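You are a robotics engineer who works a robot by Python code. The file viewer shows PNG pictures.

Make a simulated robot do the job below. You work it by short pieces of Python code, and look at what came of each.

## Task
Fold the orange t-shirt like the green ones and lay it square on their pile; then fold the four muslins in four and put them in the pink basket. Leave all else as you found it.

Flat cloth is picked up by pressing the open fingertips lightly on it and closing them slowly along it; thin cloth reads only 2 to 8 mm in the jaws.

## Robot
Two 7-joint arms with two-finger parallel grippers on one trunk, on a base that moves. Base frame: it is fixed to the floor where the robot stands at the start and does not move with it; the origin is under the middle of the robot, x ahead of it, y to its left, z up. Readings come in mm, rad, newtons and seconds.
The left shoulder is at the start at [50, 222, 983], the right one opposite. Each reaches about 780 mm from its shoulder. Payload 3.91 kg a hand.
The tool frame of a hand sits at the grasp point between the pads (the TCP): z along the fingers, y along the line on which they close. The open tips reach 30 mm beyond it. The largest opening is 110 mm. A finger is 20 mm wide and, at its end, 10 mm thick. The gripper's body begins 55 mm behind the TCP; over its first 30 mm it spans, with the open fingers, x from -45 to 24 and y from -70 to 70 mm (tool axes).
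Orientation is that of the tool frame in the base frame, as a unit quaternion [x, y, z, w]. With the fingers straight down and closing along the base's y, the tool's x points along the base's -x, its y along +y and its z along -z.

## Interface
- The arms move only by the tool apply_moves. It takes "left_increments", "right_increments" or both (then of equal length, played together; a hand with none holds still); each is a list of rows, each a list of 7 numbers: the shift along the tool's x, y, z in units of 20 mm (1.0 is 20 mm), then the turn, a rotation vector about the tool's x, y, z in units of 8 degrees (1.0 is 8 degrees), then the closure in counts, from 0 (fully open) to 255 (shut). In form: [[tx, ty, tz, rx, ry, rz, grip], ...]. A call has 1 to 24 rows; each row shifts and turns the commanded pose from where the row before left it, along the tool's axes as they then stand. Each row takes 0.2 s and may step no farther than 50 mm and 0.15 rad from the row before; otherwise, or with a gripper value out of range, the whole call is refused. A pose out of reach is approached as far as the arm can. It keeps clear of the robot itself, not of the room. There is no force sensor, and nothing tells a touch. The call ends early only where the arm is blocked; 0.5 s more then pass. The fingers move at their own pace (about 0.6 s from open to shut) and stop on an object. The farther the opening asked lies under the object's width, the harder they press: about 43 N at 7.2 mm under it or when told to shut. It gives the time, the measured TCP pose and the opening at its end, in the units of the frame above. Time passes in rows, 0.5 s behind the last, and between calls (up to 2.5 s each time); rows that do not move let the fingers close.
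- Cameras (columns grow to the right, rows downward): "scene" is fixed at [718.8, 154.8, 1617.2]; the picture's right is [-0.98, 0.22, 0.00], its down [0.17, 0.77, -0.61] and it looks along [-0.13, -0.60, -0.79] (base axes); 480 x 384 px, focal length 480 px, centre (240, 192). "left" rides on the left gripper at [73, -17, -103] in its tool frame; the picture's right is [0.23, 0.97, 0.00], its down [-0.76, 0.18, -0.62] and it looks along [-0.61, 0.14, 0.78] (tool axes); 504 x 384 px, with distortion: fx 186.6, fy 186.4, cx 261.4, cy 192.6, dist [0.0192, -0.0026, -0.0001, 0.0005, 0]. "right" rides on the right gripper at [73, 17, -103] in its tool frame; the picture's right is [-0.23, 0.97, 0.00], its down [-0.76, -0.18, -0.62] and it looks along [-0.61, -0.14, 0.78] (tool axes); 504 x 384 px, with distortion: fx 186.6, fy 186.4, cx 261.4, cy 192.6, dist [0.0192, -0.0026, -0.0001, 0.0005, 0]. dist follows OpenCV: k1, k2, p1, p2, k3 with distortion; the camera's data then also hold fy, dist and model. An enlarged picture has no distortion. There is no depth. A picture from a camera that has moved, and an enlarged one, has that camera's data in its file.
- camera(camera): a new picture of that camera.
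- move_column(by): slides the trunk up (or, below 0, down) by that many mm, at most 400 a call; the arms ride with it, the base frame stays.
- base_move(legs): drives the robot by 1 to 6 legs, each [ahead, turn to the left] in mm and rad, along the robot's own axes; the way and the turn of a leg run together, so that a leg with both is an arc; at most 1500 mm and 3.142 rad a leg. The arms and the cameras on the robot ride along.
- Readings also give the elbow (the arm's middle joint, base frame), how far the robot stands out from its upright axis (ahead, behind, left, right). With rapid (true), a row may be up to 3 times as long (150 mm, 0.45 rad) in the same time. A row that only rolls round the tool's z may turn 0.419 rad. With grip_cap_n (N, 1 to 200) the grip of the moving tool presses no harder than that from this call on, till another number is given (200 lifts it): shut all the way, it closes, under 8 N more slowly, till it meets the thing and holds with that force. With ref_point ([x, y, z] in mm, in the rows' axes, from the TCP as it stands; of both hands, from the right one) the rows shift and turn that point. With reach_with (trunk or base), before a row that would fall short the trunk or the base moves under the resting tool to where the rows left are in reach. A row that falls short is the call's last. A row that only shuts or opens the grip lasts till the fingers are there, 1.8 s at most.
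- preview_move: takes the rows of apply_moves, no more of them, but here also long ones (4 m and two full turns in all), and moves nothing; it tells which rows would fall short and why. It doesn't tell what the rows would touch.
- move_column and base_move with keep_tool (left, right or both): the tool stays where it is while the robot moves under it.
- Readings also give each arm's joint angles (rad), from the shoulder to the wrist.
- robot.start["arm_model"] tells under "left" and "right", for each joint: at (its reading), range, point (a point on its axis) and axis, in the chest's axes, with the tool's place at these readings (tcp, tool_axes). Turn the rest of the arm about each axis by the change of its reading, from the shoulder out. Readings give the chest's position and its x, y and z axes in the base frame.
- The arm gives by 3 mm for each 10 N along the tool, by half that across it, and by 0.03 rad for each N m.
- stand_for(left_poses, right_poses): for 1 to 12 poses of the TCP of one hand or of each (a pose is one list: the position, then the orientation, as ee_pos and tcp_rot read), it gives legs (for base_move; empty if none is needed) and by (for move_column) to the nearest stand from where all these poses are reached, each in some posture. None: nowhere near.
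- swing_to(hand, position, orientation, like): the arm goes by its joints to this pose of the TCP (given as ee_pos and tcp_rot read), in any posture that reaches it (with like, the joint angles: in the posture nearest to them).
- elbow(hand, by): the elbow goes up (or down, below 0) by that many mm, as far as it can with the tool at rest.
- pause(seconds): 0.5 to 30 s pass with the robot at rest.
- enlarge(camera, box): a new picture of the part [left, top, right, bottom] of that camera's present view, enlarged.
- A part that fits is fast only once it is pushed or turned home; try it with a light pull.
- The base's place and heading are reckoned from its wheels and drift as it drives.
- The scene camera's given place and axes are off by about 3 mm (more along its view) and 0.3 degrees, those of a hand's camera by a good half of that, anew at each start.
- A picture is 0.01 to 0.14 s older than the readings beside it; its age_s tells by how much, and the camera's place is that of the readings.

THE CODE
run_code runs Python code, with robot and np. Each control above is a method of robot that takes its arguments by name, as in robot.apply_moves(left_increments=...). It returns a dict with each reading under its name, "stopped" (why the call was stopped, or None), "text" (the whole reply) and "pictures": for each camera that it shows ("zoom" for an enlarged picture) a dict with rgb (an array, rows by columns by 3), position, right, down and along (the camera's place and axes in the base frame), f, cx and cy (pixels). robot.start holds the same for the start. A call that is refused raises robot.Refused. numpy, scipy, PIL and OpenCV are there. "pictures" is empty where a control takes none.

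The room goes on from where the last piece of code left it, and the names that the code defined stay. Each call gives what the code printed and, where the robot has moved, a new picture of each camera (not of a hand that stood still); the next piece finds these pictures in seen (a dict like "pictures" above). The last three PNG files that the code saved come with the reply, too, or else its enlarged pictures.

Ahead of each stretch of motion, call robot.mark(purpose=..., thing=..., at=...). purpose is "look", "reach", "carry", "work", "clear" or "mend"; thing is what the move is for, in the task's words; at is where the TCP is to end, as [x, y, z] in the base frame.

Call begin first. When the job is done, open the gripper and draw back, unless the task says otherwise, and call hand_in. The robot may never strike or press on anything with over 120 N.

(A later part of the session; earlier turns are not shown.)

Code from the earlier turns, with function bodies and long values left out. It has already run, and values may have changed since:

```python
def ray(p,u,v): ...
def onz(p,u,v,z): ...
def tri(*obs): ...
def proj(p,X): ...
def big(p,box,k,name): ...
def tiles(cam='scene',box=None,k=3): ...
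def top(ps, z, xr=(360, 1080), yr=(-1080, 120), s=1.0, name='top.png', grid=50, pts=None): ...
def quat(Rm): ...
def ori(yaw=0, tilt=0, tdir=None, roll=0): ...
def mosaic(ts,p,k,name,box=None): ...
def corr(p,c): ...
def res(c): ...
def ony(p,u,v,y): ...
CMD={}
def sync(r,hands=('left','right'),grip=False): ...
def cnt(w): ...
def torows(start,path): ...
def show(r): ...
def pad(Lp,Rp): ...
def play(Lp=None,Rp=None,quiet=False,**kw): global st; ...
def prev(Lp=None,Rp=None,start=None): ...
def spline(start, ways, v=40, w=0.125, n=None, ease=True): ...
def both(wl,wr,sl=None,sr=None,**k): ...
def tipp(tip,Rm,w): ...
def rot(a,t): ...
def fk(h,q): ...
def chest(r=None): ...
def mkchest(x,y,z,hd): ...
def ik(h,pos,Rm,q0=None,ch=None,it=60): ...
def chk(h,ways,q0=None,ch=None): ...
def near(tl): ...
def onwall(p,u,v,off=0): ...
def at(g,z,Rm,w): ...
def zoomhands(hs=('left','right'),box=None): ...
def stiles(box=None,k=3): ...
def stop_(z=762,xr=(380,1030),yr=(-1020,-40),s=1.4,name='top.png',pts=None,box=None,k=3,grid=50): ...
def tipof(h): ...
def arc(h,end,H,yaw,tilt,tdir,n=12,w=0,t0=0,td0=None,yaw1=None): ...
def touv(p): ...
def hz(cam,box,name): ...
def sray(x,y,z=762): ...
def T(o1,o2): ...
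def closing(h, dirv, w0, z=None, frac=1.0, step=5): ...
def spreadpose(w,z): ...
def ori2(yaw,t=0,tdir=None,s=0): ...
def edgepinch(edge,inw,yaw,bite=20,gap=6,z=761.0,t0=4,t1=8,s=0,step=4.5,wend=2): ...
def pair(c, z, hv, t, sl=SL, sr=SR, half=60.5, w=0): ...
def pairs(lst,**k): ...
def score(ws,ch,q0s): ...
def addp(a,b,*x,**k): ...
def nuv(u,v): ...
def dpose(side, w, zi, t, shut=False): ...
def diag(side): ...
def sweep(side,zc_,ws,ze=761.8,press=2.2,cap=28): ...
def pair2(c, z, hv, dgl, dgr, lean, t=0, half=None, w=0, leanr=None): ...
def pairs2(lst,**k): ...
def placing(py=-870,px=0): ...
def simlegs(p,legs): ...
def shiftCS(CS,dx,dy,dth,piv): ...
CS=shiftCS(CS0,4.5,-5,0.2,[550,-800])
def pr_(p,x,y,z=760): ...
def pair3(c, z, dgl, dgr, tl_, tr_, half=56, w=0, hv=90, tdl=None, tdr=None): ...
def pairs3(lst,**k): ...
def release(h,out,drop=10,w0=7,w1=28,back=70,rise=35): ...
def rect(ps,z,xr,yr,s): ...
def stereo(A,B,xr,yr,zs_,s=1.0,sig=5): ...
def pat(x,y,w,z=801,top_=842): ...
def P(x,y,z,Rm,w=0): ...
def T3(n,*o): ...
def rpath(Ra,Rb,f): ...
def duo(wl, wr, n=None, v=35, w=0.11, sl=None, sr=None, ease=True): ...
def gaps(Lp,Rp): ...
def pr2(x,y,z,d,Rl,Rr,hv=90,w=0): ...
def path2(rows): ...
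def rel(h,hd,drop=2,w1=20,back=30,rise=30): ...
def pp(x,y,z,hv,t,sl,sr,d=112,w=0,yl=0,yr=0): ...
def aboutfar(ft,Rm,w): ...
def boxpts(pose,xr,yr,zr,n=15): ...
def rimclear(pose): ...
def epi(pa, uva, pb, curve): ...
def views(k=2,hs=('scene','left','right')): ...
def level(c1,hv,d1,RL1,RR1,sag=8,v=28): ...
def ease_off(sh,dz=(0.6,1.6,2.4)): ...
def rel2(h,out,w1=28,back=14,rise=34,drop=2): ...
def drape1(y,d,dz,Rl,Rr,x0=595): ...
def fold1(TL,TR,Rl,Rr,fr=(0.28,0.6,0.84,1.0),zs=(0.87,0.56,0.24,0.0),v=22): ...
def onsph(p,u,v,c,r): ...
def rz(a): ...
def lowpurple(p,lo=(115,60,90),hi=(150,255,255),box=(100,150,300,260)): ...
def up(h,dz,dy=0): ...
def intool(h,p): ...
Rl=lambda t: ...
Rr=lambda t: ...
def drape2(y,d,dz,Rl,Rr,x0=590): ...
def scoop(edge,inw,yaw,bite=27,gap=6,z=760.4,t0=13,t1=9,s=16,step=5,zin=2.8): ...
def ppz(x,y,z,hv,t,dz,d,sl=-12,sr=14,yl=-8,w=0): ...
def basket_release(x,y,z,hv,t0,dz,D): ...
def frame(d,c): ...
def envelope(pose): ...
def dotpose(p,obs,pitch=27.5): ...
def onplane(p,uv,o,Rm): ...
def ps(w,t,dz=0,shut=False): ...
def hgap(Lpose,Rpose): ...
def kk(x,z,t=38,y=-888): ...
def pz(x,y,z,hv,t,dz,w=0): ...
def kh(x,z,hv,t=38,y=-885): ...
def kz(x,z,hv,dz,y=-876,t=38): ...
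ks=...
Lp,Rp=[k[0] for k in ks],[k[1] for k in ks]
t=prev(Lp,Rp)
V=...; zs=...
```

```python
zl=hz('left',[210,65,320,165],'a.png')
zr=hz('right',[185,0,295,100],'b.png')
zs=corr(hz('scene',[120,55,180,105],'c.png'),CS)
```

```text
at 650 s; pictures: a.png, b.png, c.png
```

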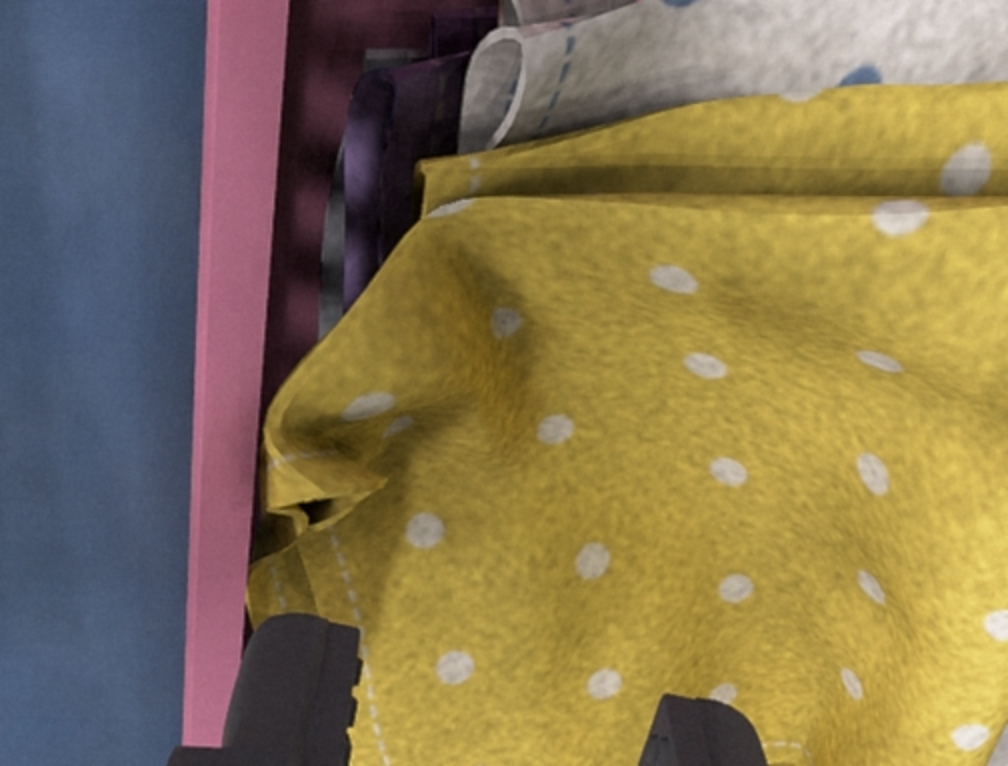

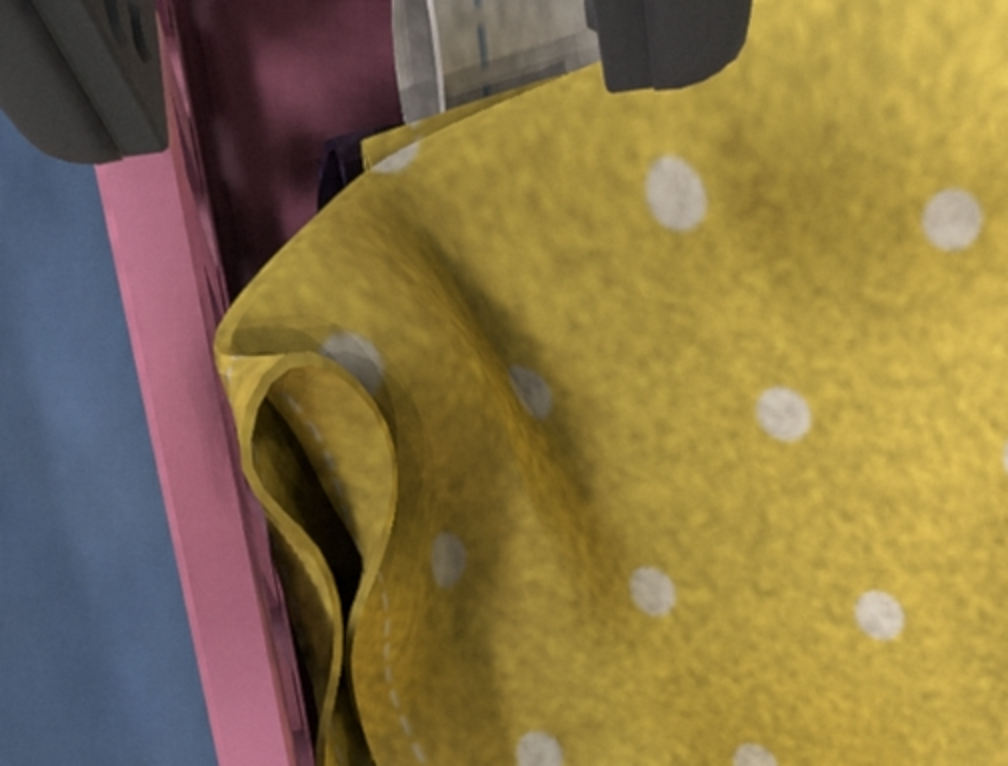

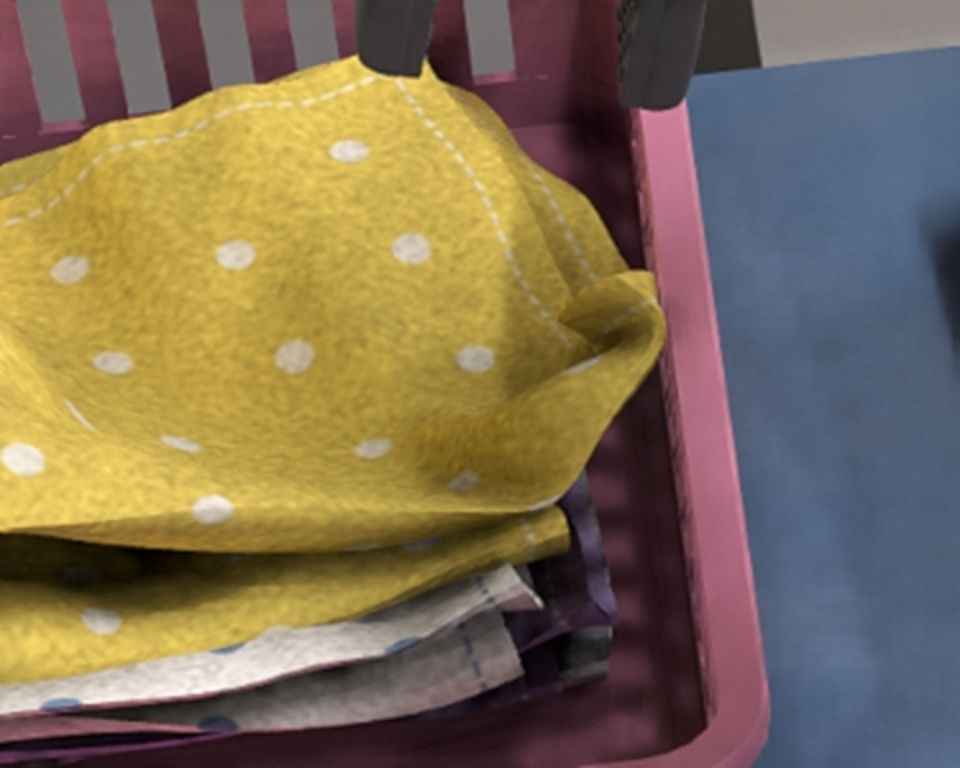

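```python
T3('edge dot near',(zs,(545,503)),(zl,(450,208)),(zr,(395,160)))
T3('edge dot mid',(zs,(212,509)),(zl,(900,217)))
T3('low dot',(zs,(100,621)),(zl,(966,168)))
T3('a',(zs,(462,482)),(zl,(506,322)),(zr,(530,391)))
T3('b',(zs,(373,448)),(zl,(705,365)))
T3('b2',(zs,(420,545)),(zl,(673,279)))
T3('b3',(zl,(673,279)),(zr,(676,193)))
T3('b4',(zl,(705,365)),(zr,(783,414)))
T3('b5',(zl,(878,361)),(zr,(952,219)))
T3('c',(zs,(475,358)),(zl,(555,429)),(zr,(652,591)))
T3('c2',(zs,(475,358)),(zl,(425,530)))
T3('curl dot',(zs,(585,365)),(zl,(368,405)),(zr,(352,357)))
T3('curl tip',(zs,(655,272)),(zl,(268,510)))
T3('low corner',(zs,(568,530)),(zl,(420,162)),(zr,(364,140)))
zs2=corr(hz('scene',[90,50,170,110],'c.png'),CS)
zl2=hz('left',[240,55,380,165],'a.png')
zr2=hz('right',[200,0,370,190],'b.png')
```

```text
edge dot near [ 730.  -829.5  806. ] [0.5, 0.2, 0.4]
edge dot mid [ 782.4 -818.8  823. ] [0.0, 0.0]
low dot [ 804.2 -822.3  799.9] [0.4, 0.4]
a [ 743.4 -849.5  796.3] [0.5, 0.3, 0.4]
b [ 758.9 -836.3  821.4] [4.8, 4.8]
b2 [ 756.2 -832.1  805.2] [7.1, 7.1]
b3 [ 761.8 -835.4  808.5] [0.2, 0.2]
b4 [ 776.4 -854.7  796. ] [0.1, 0.1]
b5 [ 792.8 -842.1  815.1] [0.2, 0.2]
c [ 748.2 -869.4  803.2] [11.1, 8.0, 8.0]
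c2 [ 737.9 -888.6  790.9] [0.3, 0.3]
curl dot [ 720.1 -850.5  816.4] [0.8, 0.0, 0.8]
curl tip [ 705.6 -859.5  826.6] [0.4, 0.4]
low corner [ 726.9 -826.1  802.3] [0.4, 0.6, 0.8]
at 650 s; pictures: c.png, a.png, b.png
```

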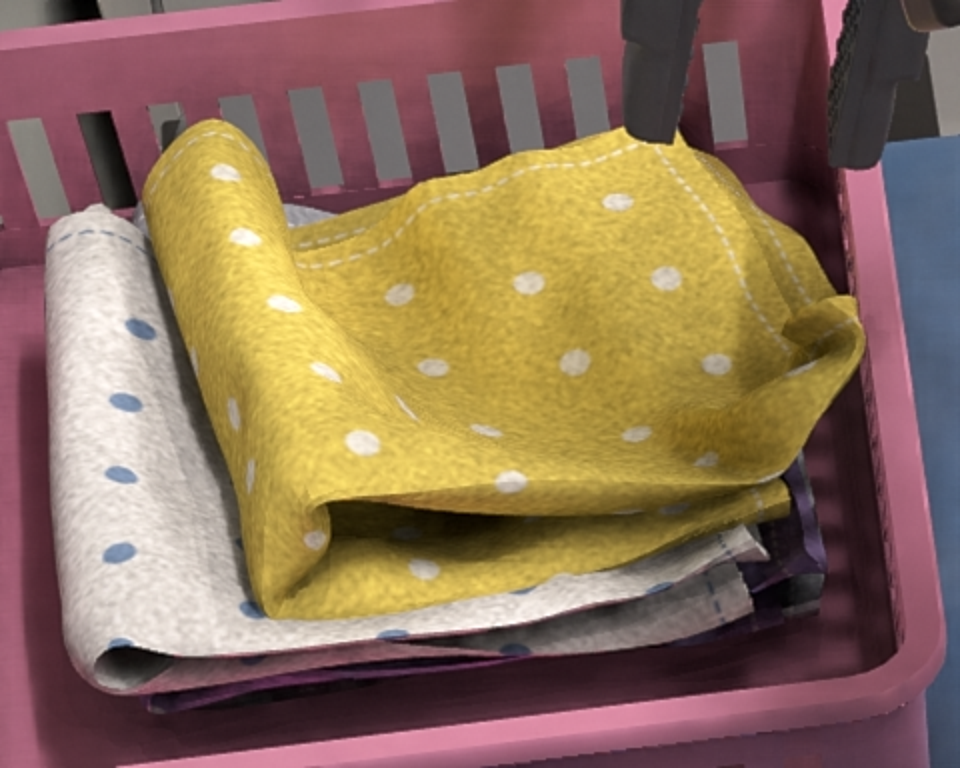

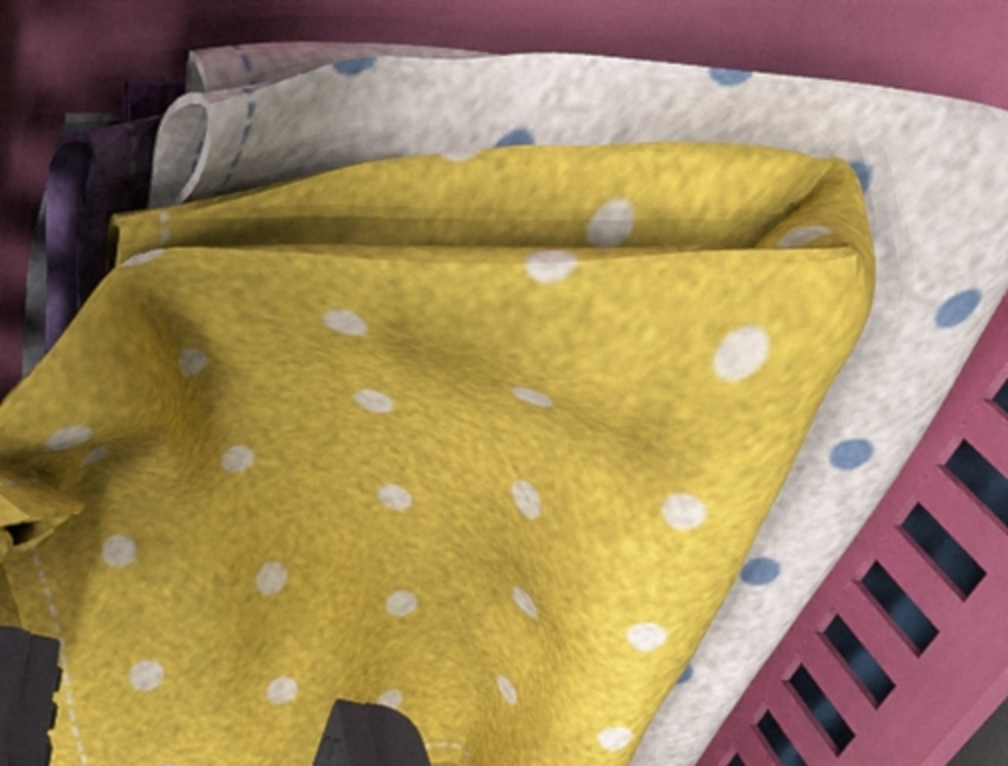

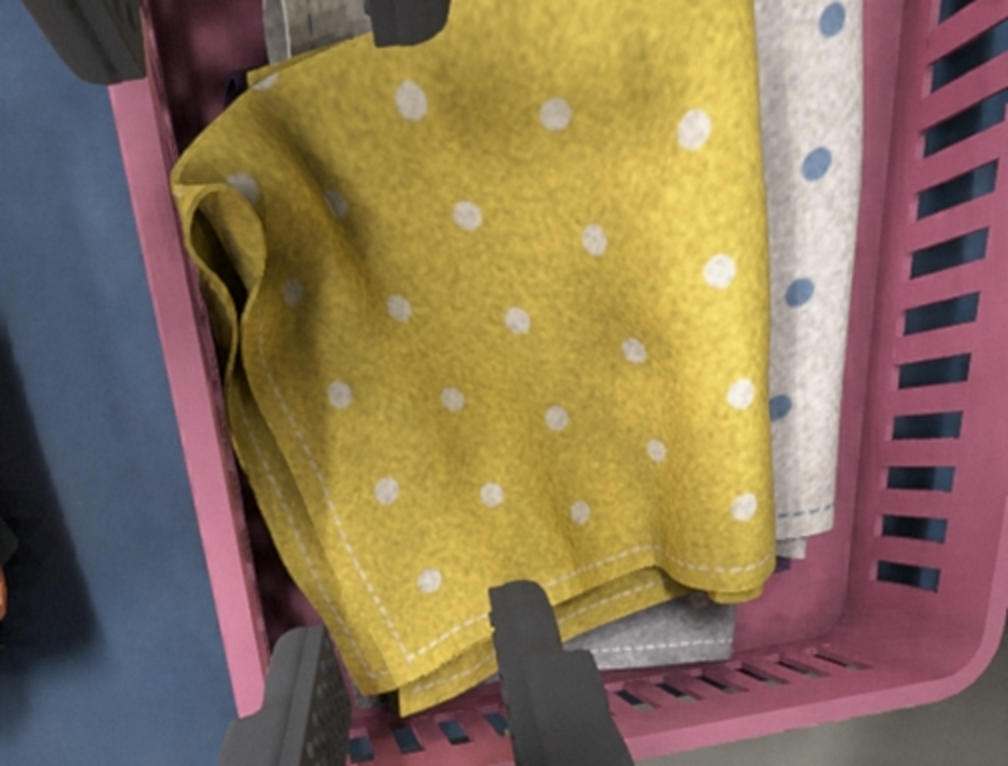

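```python
T3('lip far',(zs2,(312,497)),(zl2,(855,258)))
T3('loop bottom',(zs2,(265,612)),(zl2,(838,160)))
T3('lip dot',(zs2,(511,481)),(zl2,(551,266)))
T3('loop dot',(zs2,(362,442)),(zl2,(741,352)),(zr2,(693,129)))
T3('loop dot2',(zs2,(325,371)),(zl2,(684,511)),(zr2,(719,270)))
T3('loop dot3',(zs2,(284,303)),(zl2,(646,636)),(zr2,(740,393)))
T3('loop dot4',(zs2,(244,237)),(zl2,(614,738)),(zr2,(743,507)))
T3('slope dot',(zs2,(486,430)),(zl2,(532,397)),(zr2,(555,114)))
T3('inner dot',(zs2,(315,540)),(zl2,(805,237)))
T3('white dot',(zs2,(119,552)),(zl2,(958,308)))
T3('white dot',(zs2,(121,474)),(zl2,(851,453)),(zr2,(832,18)))
for uv in [(650,248),(750,248),(450,250)]: print(epi(zl2,uv,zs2,[(312,497),(400,487),(511,478),(600,482),(700,483)]))
T3('top corner',(zs2,(646,143)),(zr2,(411,661)))
for z in (790,800): print([np.round(onz(zr2,u/2,v/2,z)).tolist() for u,v in ((400,688),(362,692),(400,716),(762,598))])
```

```text
lip far [ 821.7 -811.2  831.9] [0.3, 0.3]
loop bottom [ 836.4 -810.6  803.2] [1.4, 1.4]
lip dot [ 782.3 -818.8  823.2] [0.0, 0.0]
loop dot [ 820.4 -841.   818.3] [8.3, 9.5, 8.4]
loop dot2 [ 827.4 -869.7  816.7] [8.5, 8.8, 8.5]
loop dot3 [ 835.  -897.9  815.2] [8.5, 8.4, 8.2]
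loop dot4 [ 841.9 -927.1  812. ] [7.6, 8.9, 6.9]
slope dot [ 789.5 -841.9  818.6] [2.9, 2.0, 2.4]
inner dot [ 823.8 -814.7  818.1] [0.2, 0.2]
white dot [ 864.5 -826.3  811.9] [0.6, 0.6]
white dot [ 855.1 -838.3  824. ] [6.4, 8.7, 6.0]
(array([ 791.8, -812.9,  829.4]), 0.1, array([461. , 482.1]))
(array([ 804.1, -810.5,  832.4]), 0.1, array([400., 487.]))
(array([ 768. , -818.7,  820.7]), 0.0, array([582.2, 481.2]))
top corner [ 746.3 -963.9  795.2] [0.8, 0.8]
[[744.0, -973.0, 790.0], [732.0, -972.0, 790.0], [742.0, -982.0, 790.0], [868.0, -966.0, 790.0]]
[[742.0, -970.0, 800.0], [731.0, -969.0, 800.0], [741.0, -979.0, 800.0], [861.0, -964.0, 800.0]]
at 650 s; pictures: none, as the robot has not moved
```

```python
Rg=ori2(180,42,-90,0)
nvec=np.array([0,-np.cos(np.radians(42)),np.sin(np.radians(42))])
tg=np.array([794,-829,820.5])-1.5*nvec
wl=[tipp([748,-822,893],ori2(240,16,-30,-10),30),tipp([785,-796,872],ori2(192,36,-80,-2),28),tipp(tg-Rg[:,2]*34,Rg,26),tipp(tg-Rg[:,2]*20,Rg,26)]
Rr0=CMD['right'][1]
wr=[tipp([690,-975,925],Rr0,40),tipp([625,-990,975],ori2(-85,14,0,10),55),tipp([590,-992,995],ori2(-85,12,0,8),60),tipp([585,-992,997],ori2(-85,12,0,8),60)]
Lp,Rp=duo(wl,wr,v=28)
fin=[tipp(tg-Rg[:,2]*a,Rg,26) for a in (10,3,0)]
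t=prev(Lp+fin,Rp+[Rp[-1]]*3);print(t[:400],len(Lp),[hgap(a,b) for a,b in zip(Lp,Rp)],[rimclear(x)[0] for x in Lp[::2]+fin])
print(envelope(fin[-1]),envelope(tipp(tg+np.array([38,0,-6]),Rg,0)))
if 'short' not in t:
    robot.mark(purpose='mend',thing='yellow muslin, even out its top half',at=list(map(float,fin[-1][0])))
    play(Lp,Rp)
    zl=hz('left',[190,80,340,200],'a.png')
    zs=corr(hz('scene',[80,45,170,125],'c.png'),CS)
```

```text
every row is in reach 16 [34.7, 53.6, 72.9, 91.4, 105.9, 119.2, 132.7, 143.5, 154.1, 165.4, 177.5, 190.7, 205.4, 227.5, 249.1, 252.0] [np.float64(136.9), np.float64(136.9), np.float64(133.1), np.float64(128.7), np.float64(123.7), np.float64(122.5), np.float64(117.8), np.float64(86.4), np.float64(56.2), np.float64(46.7), np.float64(42.4)]
{'body_x': np.float64(889.0), 'body_z': np.float64(835.8), 'fing_x': np.float64(804.0), 'fing_z': np.float64(804.1)} {'body_x': np.float64(927.0), 'body_z': np.float64(829.8), 'fing_x': np.float64(842.0), 'fing_z': np.float64(806.8)}
left [ 791.7 -795.8  856.8] err [-2.3 -1.4  0.1] ang 0.2 w 25.6 q [1.58, 0.32, -1.54, 1.04, -1.09, 1.03, 0.81] elb [606.0, -448.0, 987.0]
right [ 581.  -995.8 1026.7] err [1.8 0.4 0.6] ang 0.4 w 60.0 q [1.92, 0.92, -1.26, 1.67, -1.27, 1.88, -1.03] elb [340.0, -1153.0, 1055.0]
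t 654.1 chest [210.9, -665.9, 982.8] stopped None
at 654 s; pictures: scene, right, left, a.png, c.png
```

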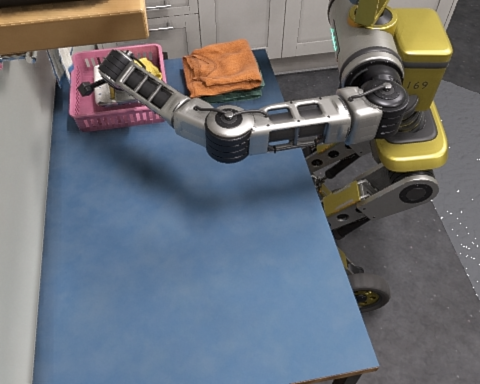

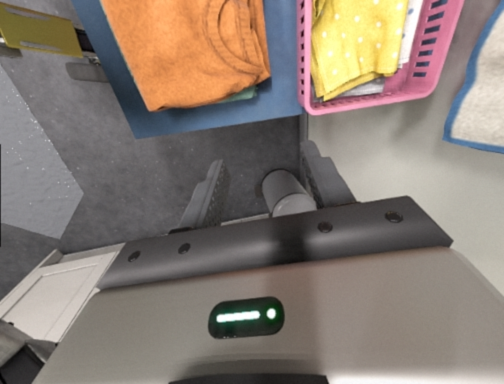

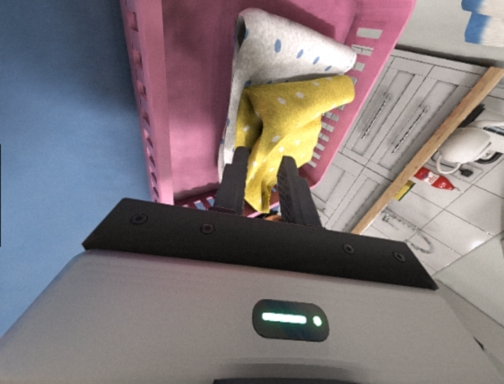

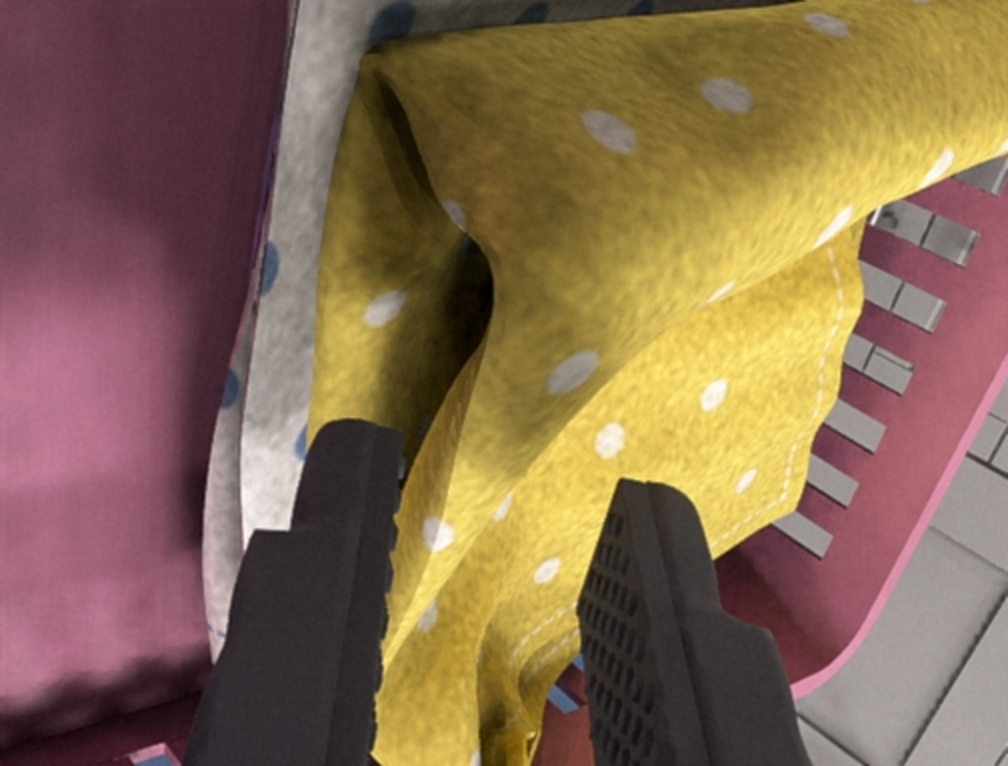

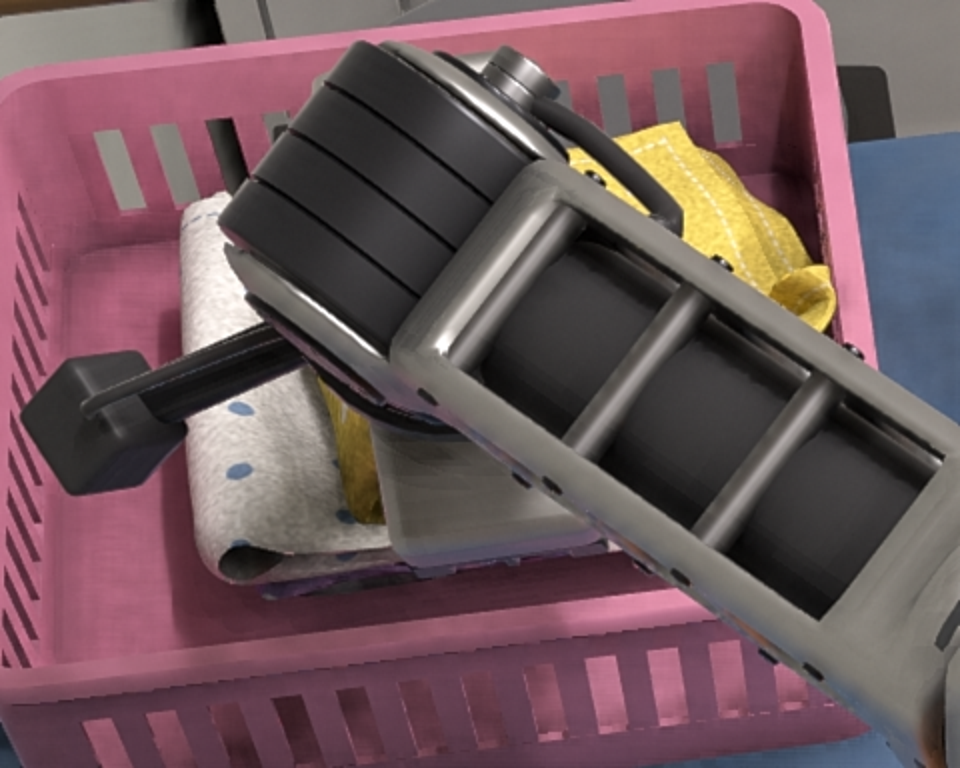

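```python
d0=T3('lip dot',(zl,(436,535)),(zl2,(551,266)));print(intool('left',d0))
d1=T3('low dot',(zl,(383,308)),(zl2,(611,222)));print(intool('left',d1))
for uv in [(405,485),(430,430),(460,378),(488,335)]:
    X=epi(zl,uv,zs2,[(330,500),(400,505),(450,510),(511,515),(600,514),(680,507)]);print(X,intool('left',X[0]))
for uv in [(312,400),(320,280)]:
    X=epi(zl,uv,zl2,[(300,175),(450,152),(560,145),(680,142),(780,152),(838,160)]);print(X,intool('left',X[0]))
print(CMD['left'][1])
```

```text
lip dot [ 782.3 -819.   823.8] [0.5, 0.5]
[-9.3 -4.9 40.1]
low dot [ 803.9 -822.6  800.7] [0.7, 0.7]
[ 12.5 -17.7  59.5]
(array([ 807.7, -790.1,  845.7]), 0.0, array([375.5, 503.2])) [ 16.1 -11.7   4.4]
(array([ 811.5, -794.9,  842.7]), 0.0, array([358., 502.])) [ 19.9 -10.1   9.8]
(array([ 817. , -797.1,  842.7]), 0.2, array([330., 500.])) [25.3 -8.5 11.2]
(array([ 817.8, -806.1,  835.9]), 0.7, array([330., 500.])) [26.2 -6.3 22.3]
(array([ 794.6, -809.6,  805.8]), 0.0, array([608. , 143.8])) [  3.1 -23.9  47.1]
(array([ 810.4, -808.8,  804.9]), 0.0, array([705. , 144.5])) [ 18.9 -25.2  47.2]
[[ 1.  -0.   0. ]
 [-0.  -0.7 -0.7]
 [ 0.   0.7 -0.7]]
at 654 s; pictures: none, as the robot has not moved
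```

```python
tg2=tg-2.8*nvec+np.array([6,0,0])
fin=[tipp(tg2-Rg[:,2]*a,Rg,26) for a in (17,10,4,0)]
tg3=tg2+3*nvec
cl=[tipp(tg2+2*nvec,Rg,14),tipp(tg2+4*nvec,Rg,5),tipp(tg2+5*nvec,Rg,0),tipp(tg2+5*nvec,Rg,0)]
t=prev(fin+cl,None);print(t[:200])
if 'short' not in t:
    robot.mark(purpose='mend',thing='yellow muslin, even out its top half',at=list(map(float,cl[-1][0])))
    play(fin+cl,None)
    zl=hz('left',[190,60,370,200],'a.png')
    zr=hz('right',[290,0,450,120],'b.png')
    print(tipof('left'))
```

```text
every row is in reach
left [ 797.3 -810.1  843.7] err [-2.7 -0.7  0.4] ang 0.3 w 2.2 q [1.56, 0.26, -1.54, 0.95, -1.09, 1.03, 0.77] elb [606.0, -468.0, 980.0]
right [ 581.1 -995.7 1026.5] err [1.9 0.5 0.4] ang 0.4 w 60.0 q [1.92, 0.92, -1.26, 1.67, -1.27, 1.88, -1.03] elb [340.0, -1153.0, 1055.0]
t 656.1 chest [210.9, -665.9, 982.8] stopped None
[ 800.  -829.5  821. ]
at 656 s; pictures: scene, left, a.png, b.png
```

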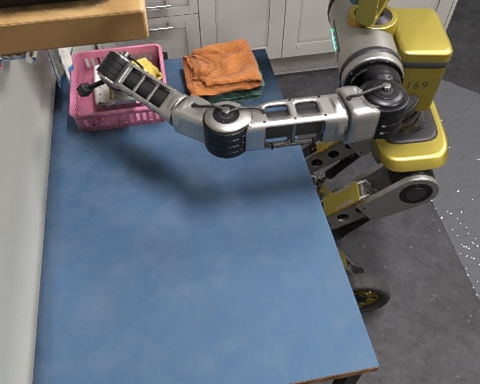

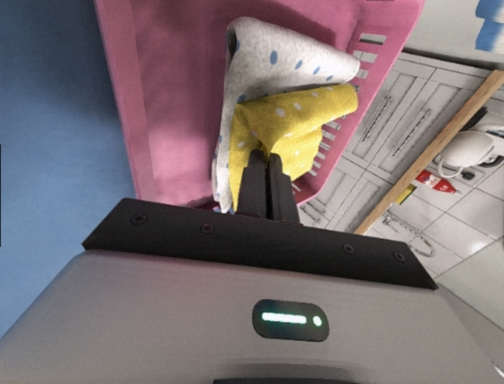

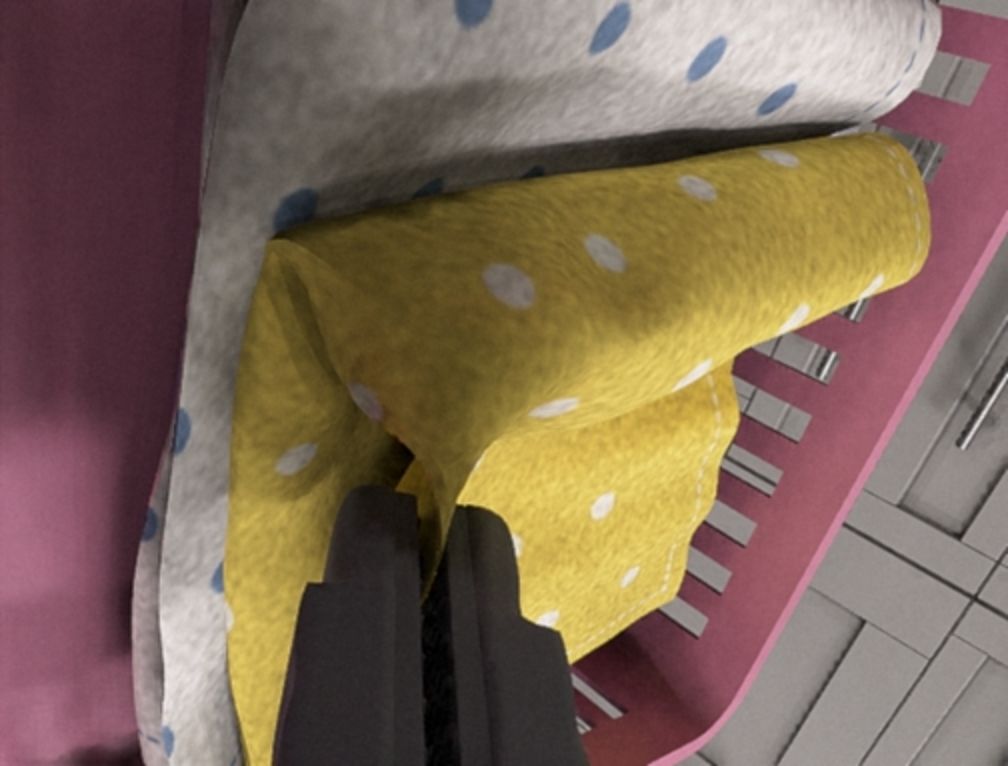

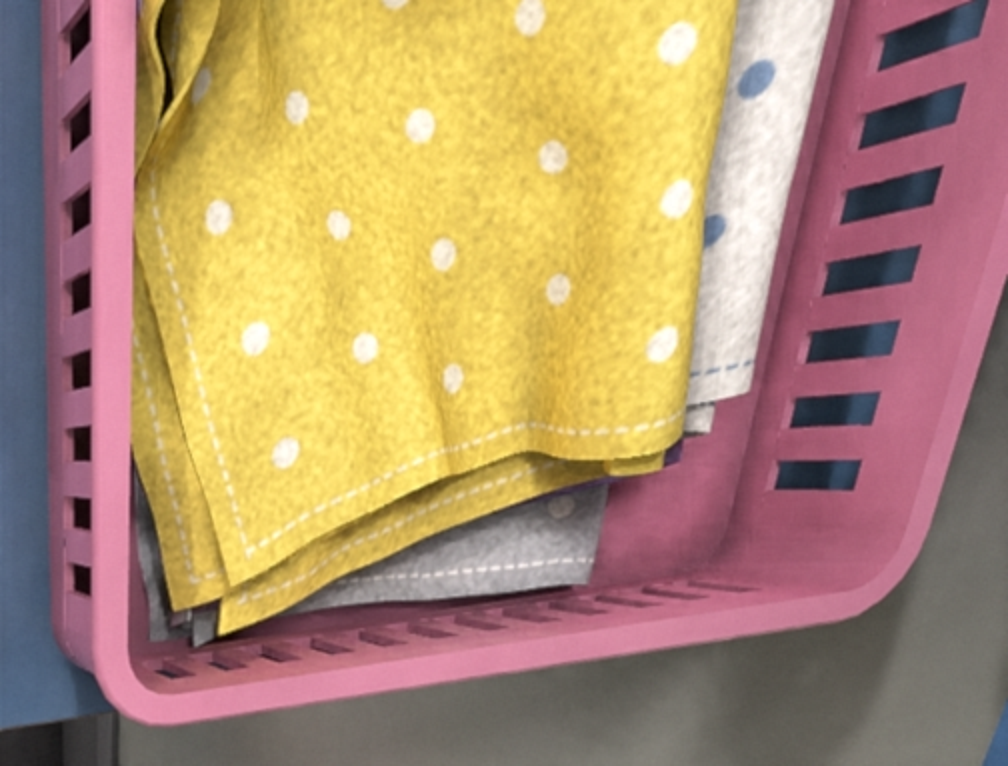

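```python
tl=tipof('left')
Lp=[tipp(tl+np.array(a),Rg,0) for a in ((3,0,2),(9,0,5),(16,0.5,7),(23,1,7),(30,1.5,5),(34,2,3),(36,2,2))]
t=prev(Lp,None);print(t[:200])
if 'short' not in t:
    robot.mark(purpose='mend',thing='yellow muslin, even out its top half',at=list(map(float,Lp[-1][0])))
    play(Lp,None)
    zl=hz('left',[190,80,380,220],'a.png')
    zr=hz('right',[290,0,450,120],'b.png')
    zs=corr(hz('scene',[80,45,170,125],'c.png'),CS)
```

```text
every row is in reach
left [ 833.2 -809.   845. ] err [-2.8 -1.6 -0.3] ang 0.3 w 2.2 q [1.55, 0.11, -1.49, 0.6, -1.04, 1.15, 0.58] elb [602.0, -511.0, 979.0]
right [ 581.1 -995.8 1026.5] err [1.9 0.4 0.4] ang 0.4 w 60.0 q [1.92, 0.92, -1.26, 1.67, -1.27, 1.88, -1.03] elb [340.0, -1153.0, 1055.0]
t 657.9 chest [210.9, -666.0, 982.8] stopped None
at 658 s; pictures: scene, left, a.png, b.png, c.png
```

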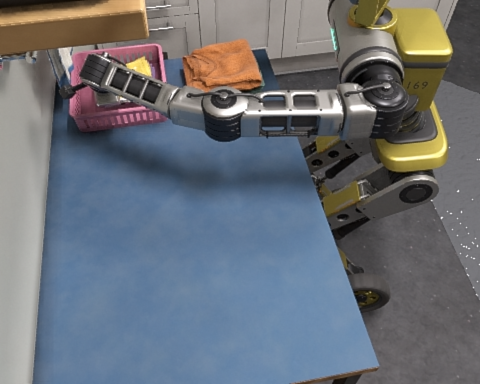

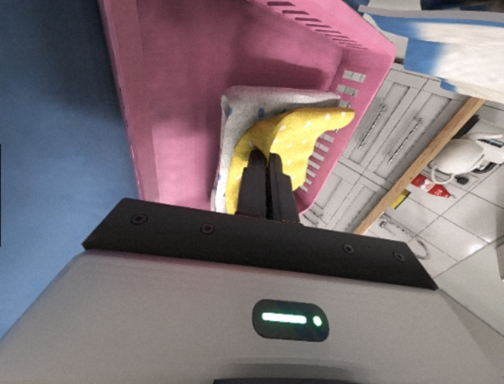

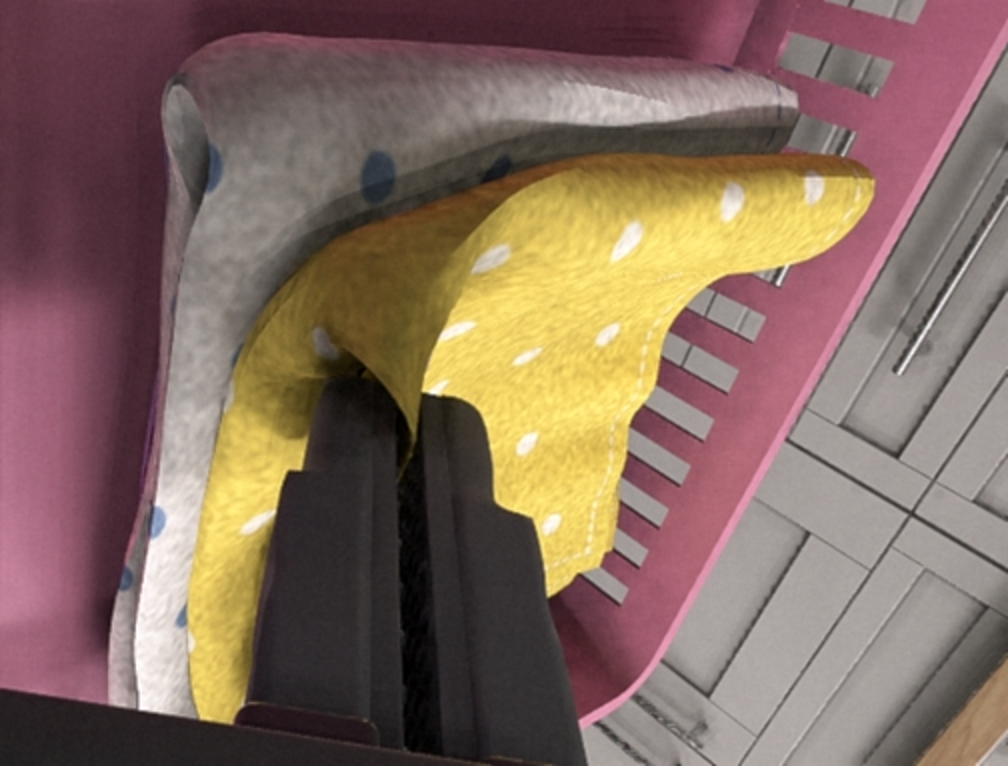

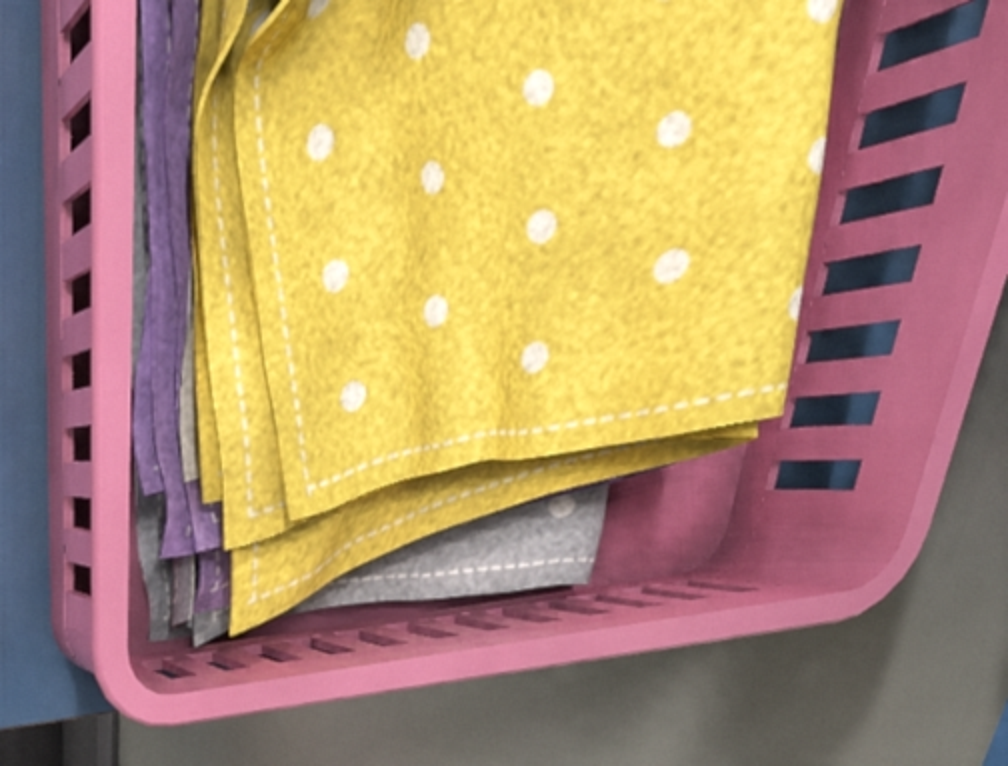

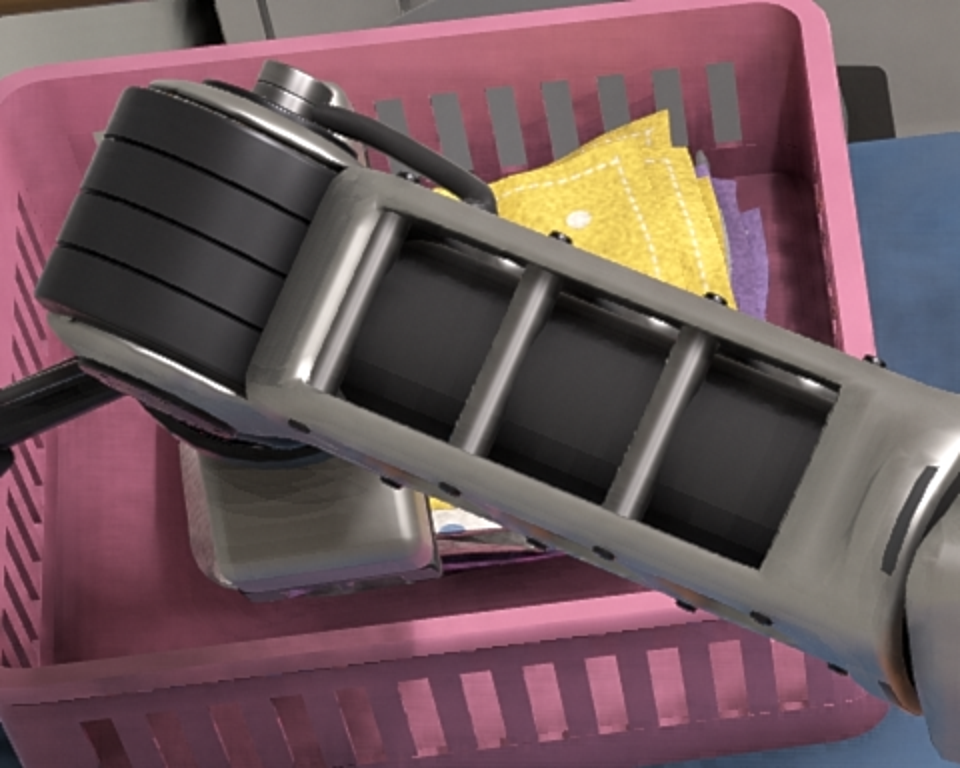

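```python
tl=tipof('left')
Lp=[tipp(tl,Rg,12),tipp(tl-1.5*nvec-Rg[:,2]*2,Rg,20),tipp(tl-3*nvec-Rg[:,2]*9,Rg,20),tipp(tl-3*nvec-Rg[:,2]*20,Rg,20),tipp(tl-2*nvec-Rg[:,2]*36,Rg,24)]
L2=spline(Lp[-1],[tipp([812,-775,885],ori2(178,34,-85,-2),34),tipp([760,-722,950],ori2(165,24,-60,-6),45)],v=28)
t=prev(Lp+L2,None);print(t[:200])
if 'short' not in t:
    robot.mark(purpose='clear',thing='yellow muslin',at=list(map(float,L2[-1][0])))
    play(Lp+L2,None)
    V=views(hs=('left',))
    zr=hz('right',[290,0,450,120],'b.png')
    zs=corr(hz('scene',[60,35,180,135],'c.png'),CS)
```

```text
every row is in reach
left [ 755.9 -712.5  978.4] err [-1.  -0.4  0.2] ang 0.6 w 45.2 q [1.96, 0.42, -1.63, 1.24, -1.18, 1.44, 0.78] elb [583.0, -414.0, 1091.0]
right [ 581.2 -995.7 1026.5] err [2.  0.5 0.4] ang 0.4 w 60.0 q [1.92, 0.92, -1.26, 1.67, -1.27, 1.88, -1.03] elb [340.0, -1153.0, 1056.0]
t 661.1 chest [211.0, -665.9, 984.2] stopped None
at 661 s; pictures: scene, left, left.png, b.png, c.png
```

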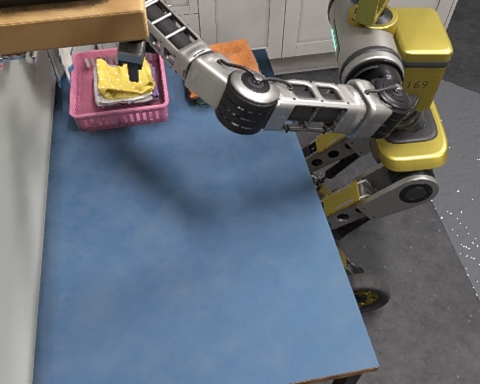

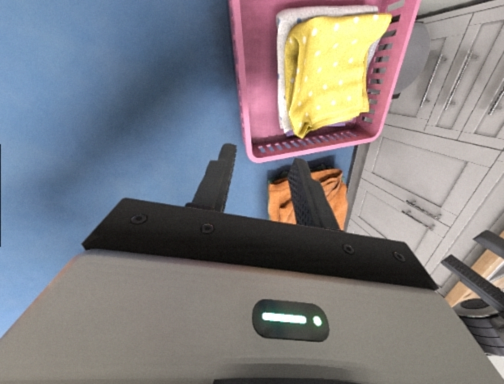

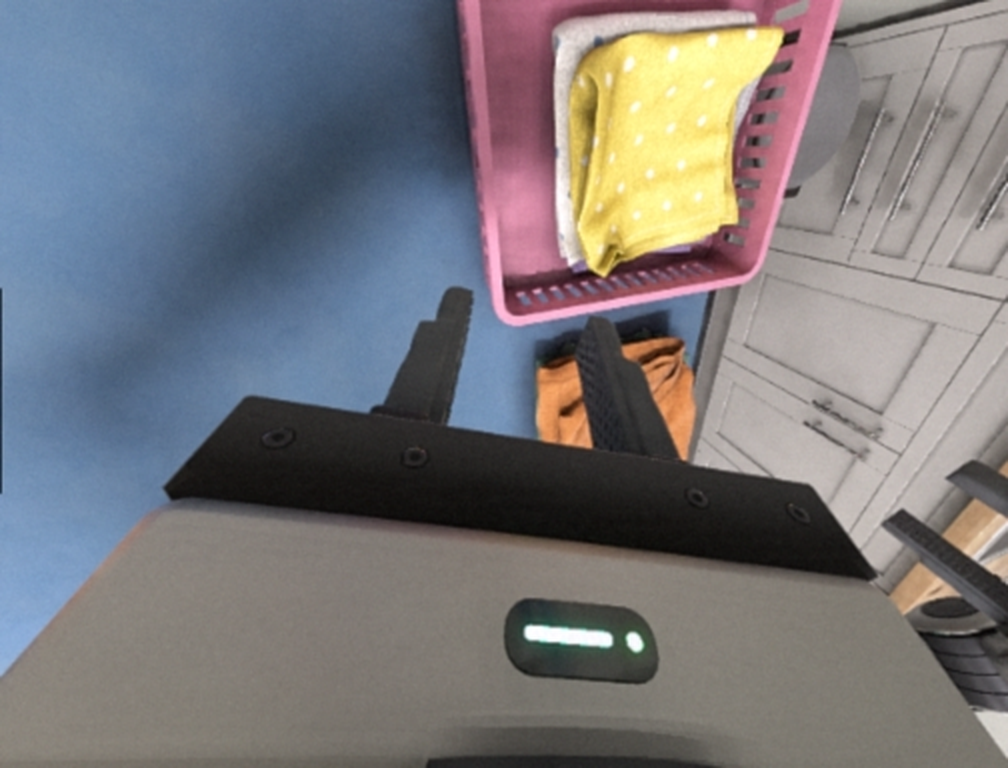

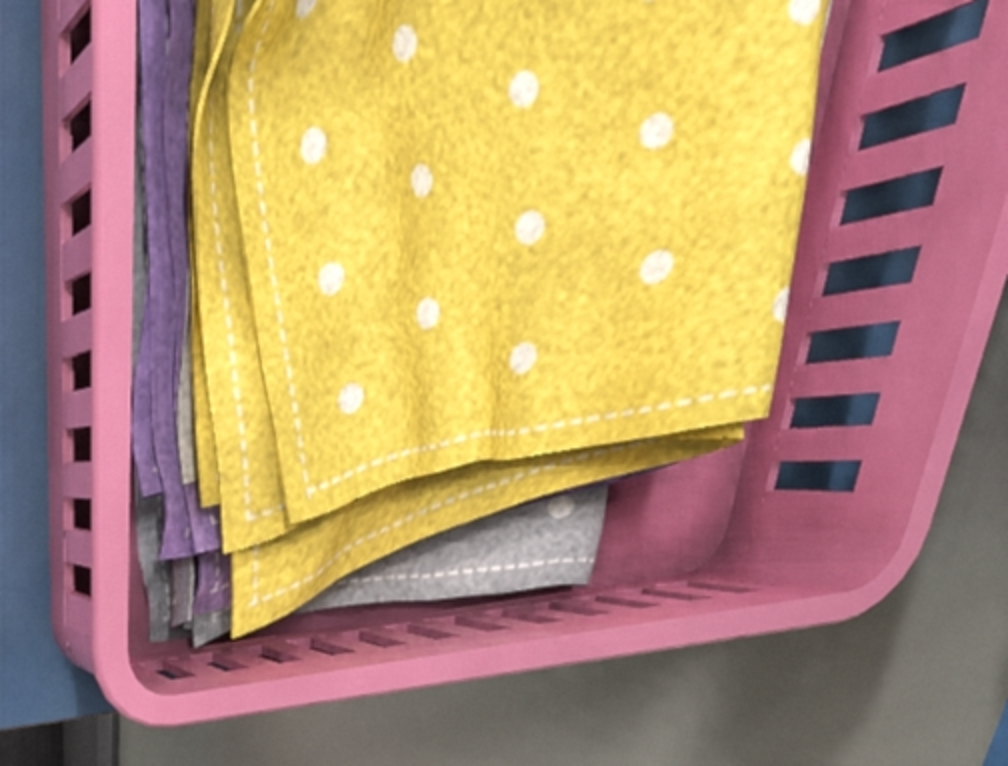

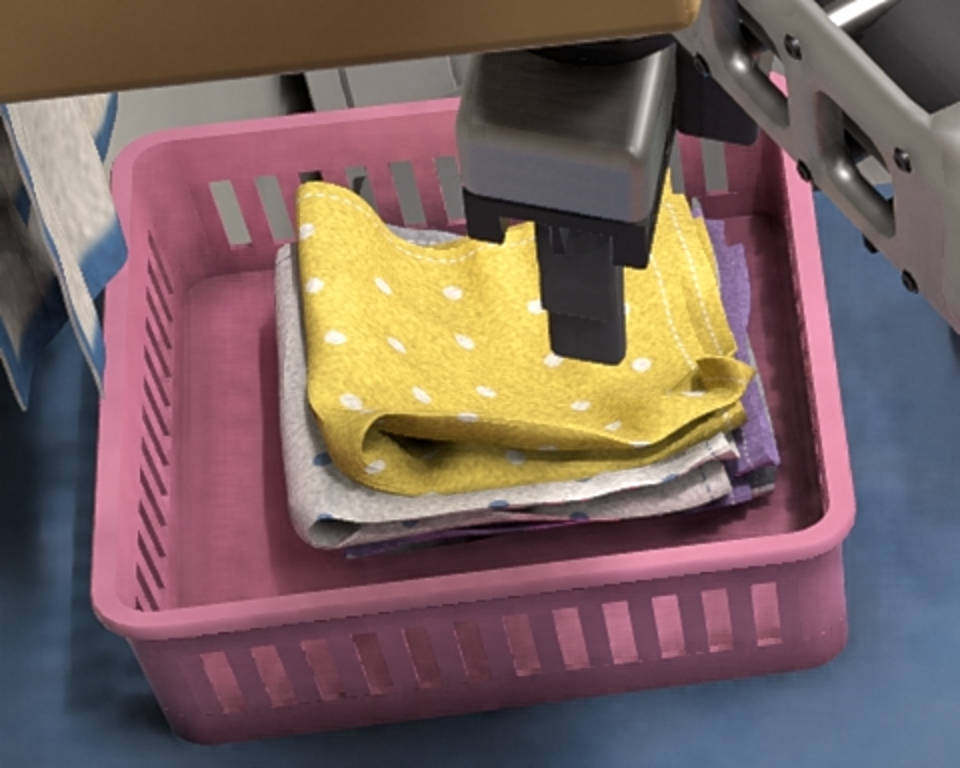

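```python
zl=hz('left',[260,0,410,150],'a.png')
zs=corr(hz('scene',[90,50,170,110],'c.png'),CS)
zl2=hz('left',[275,95,335,145],'b.png')
```

```text
at 661 s; pictures: a.png, c.png, b.png
```

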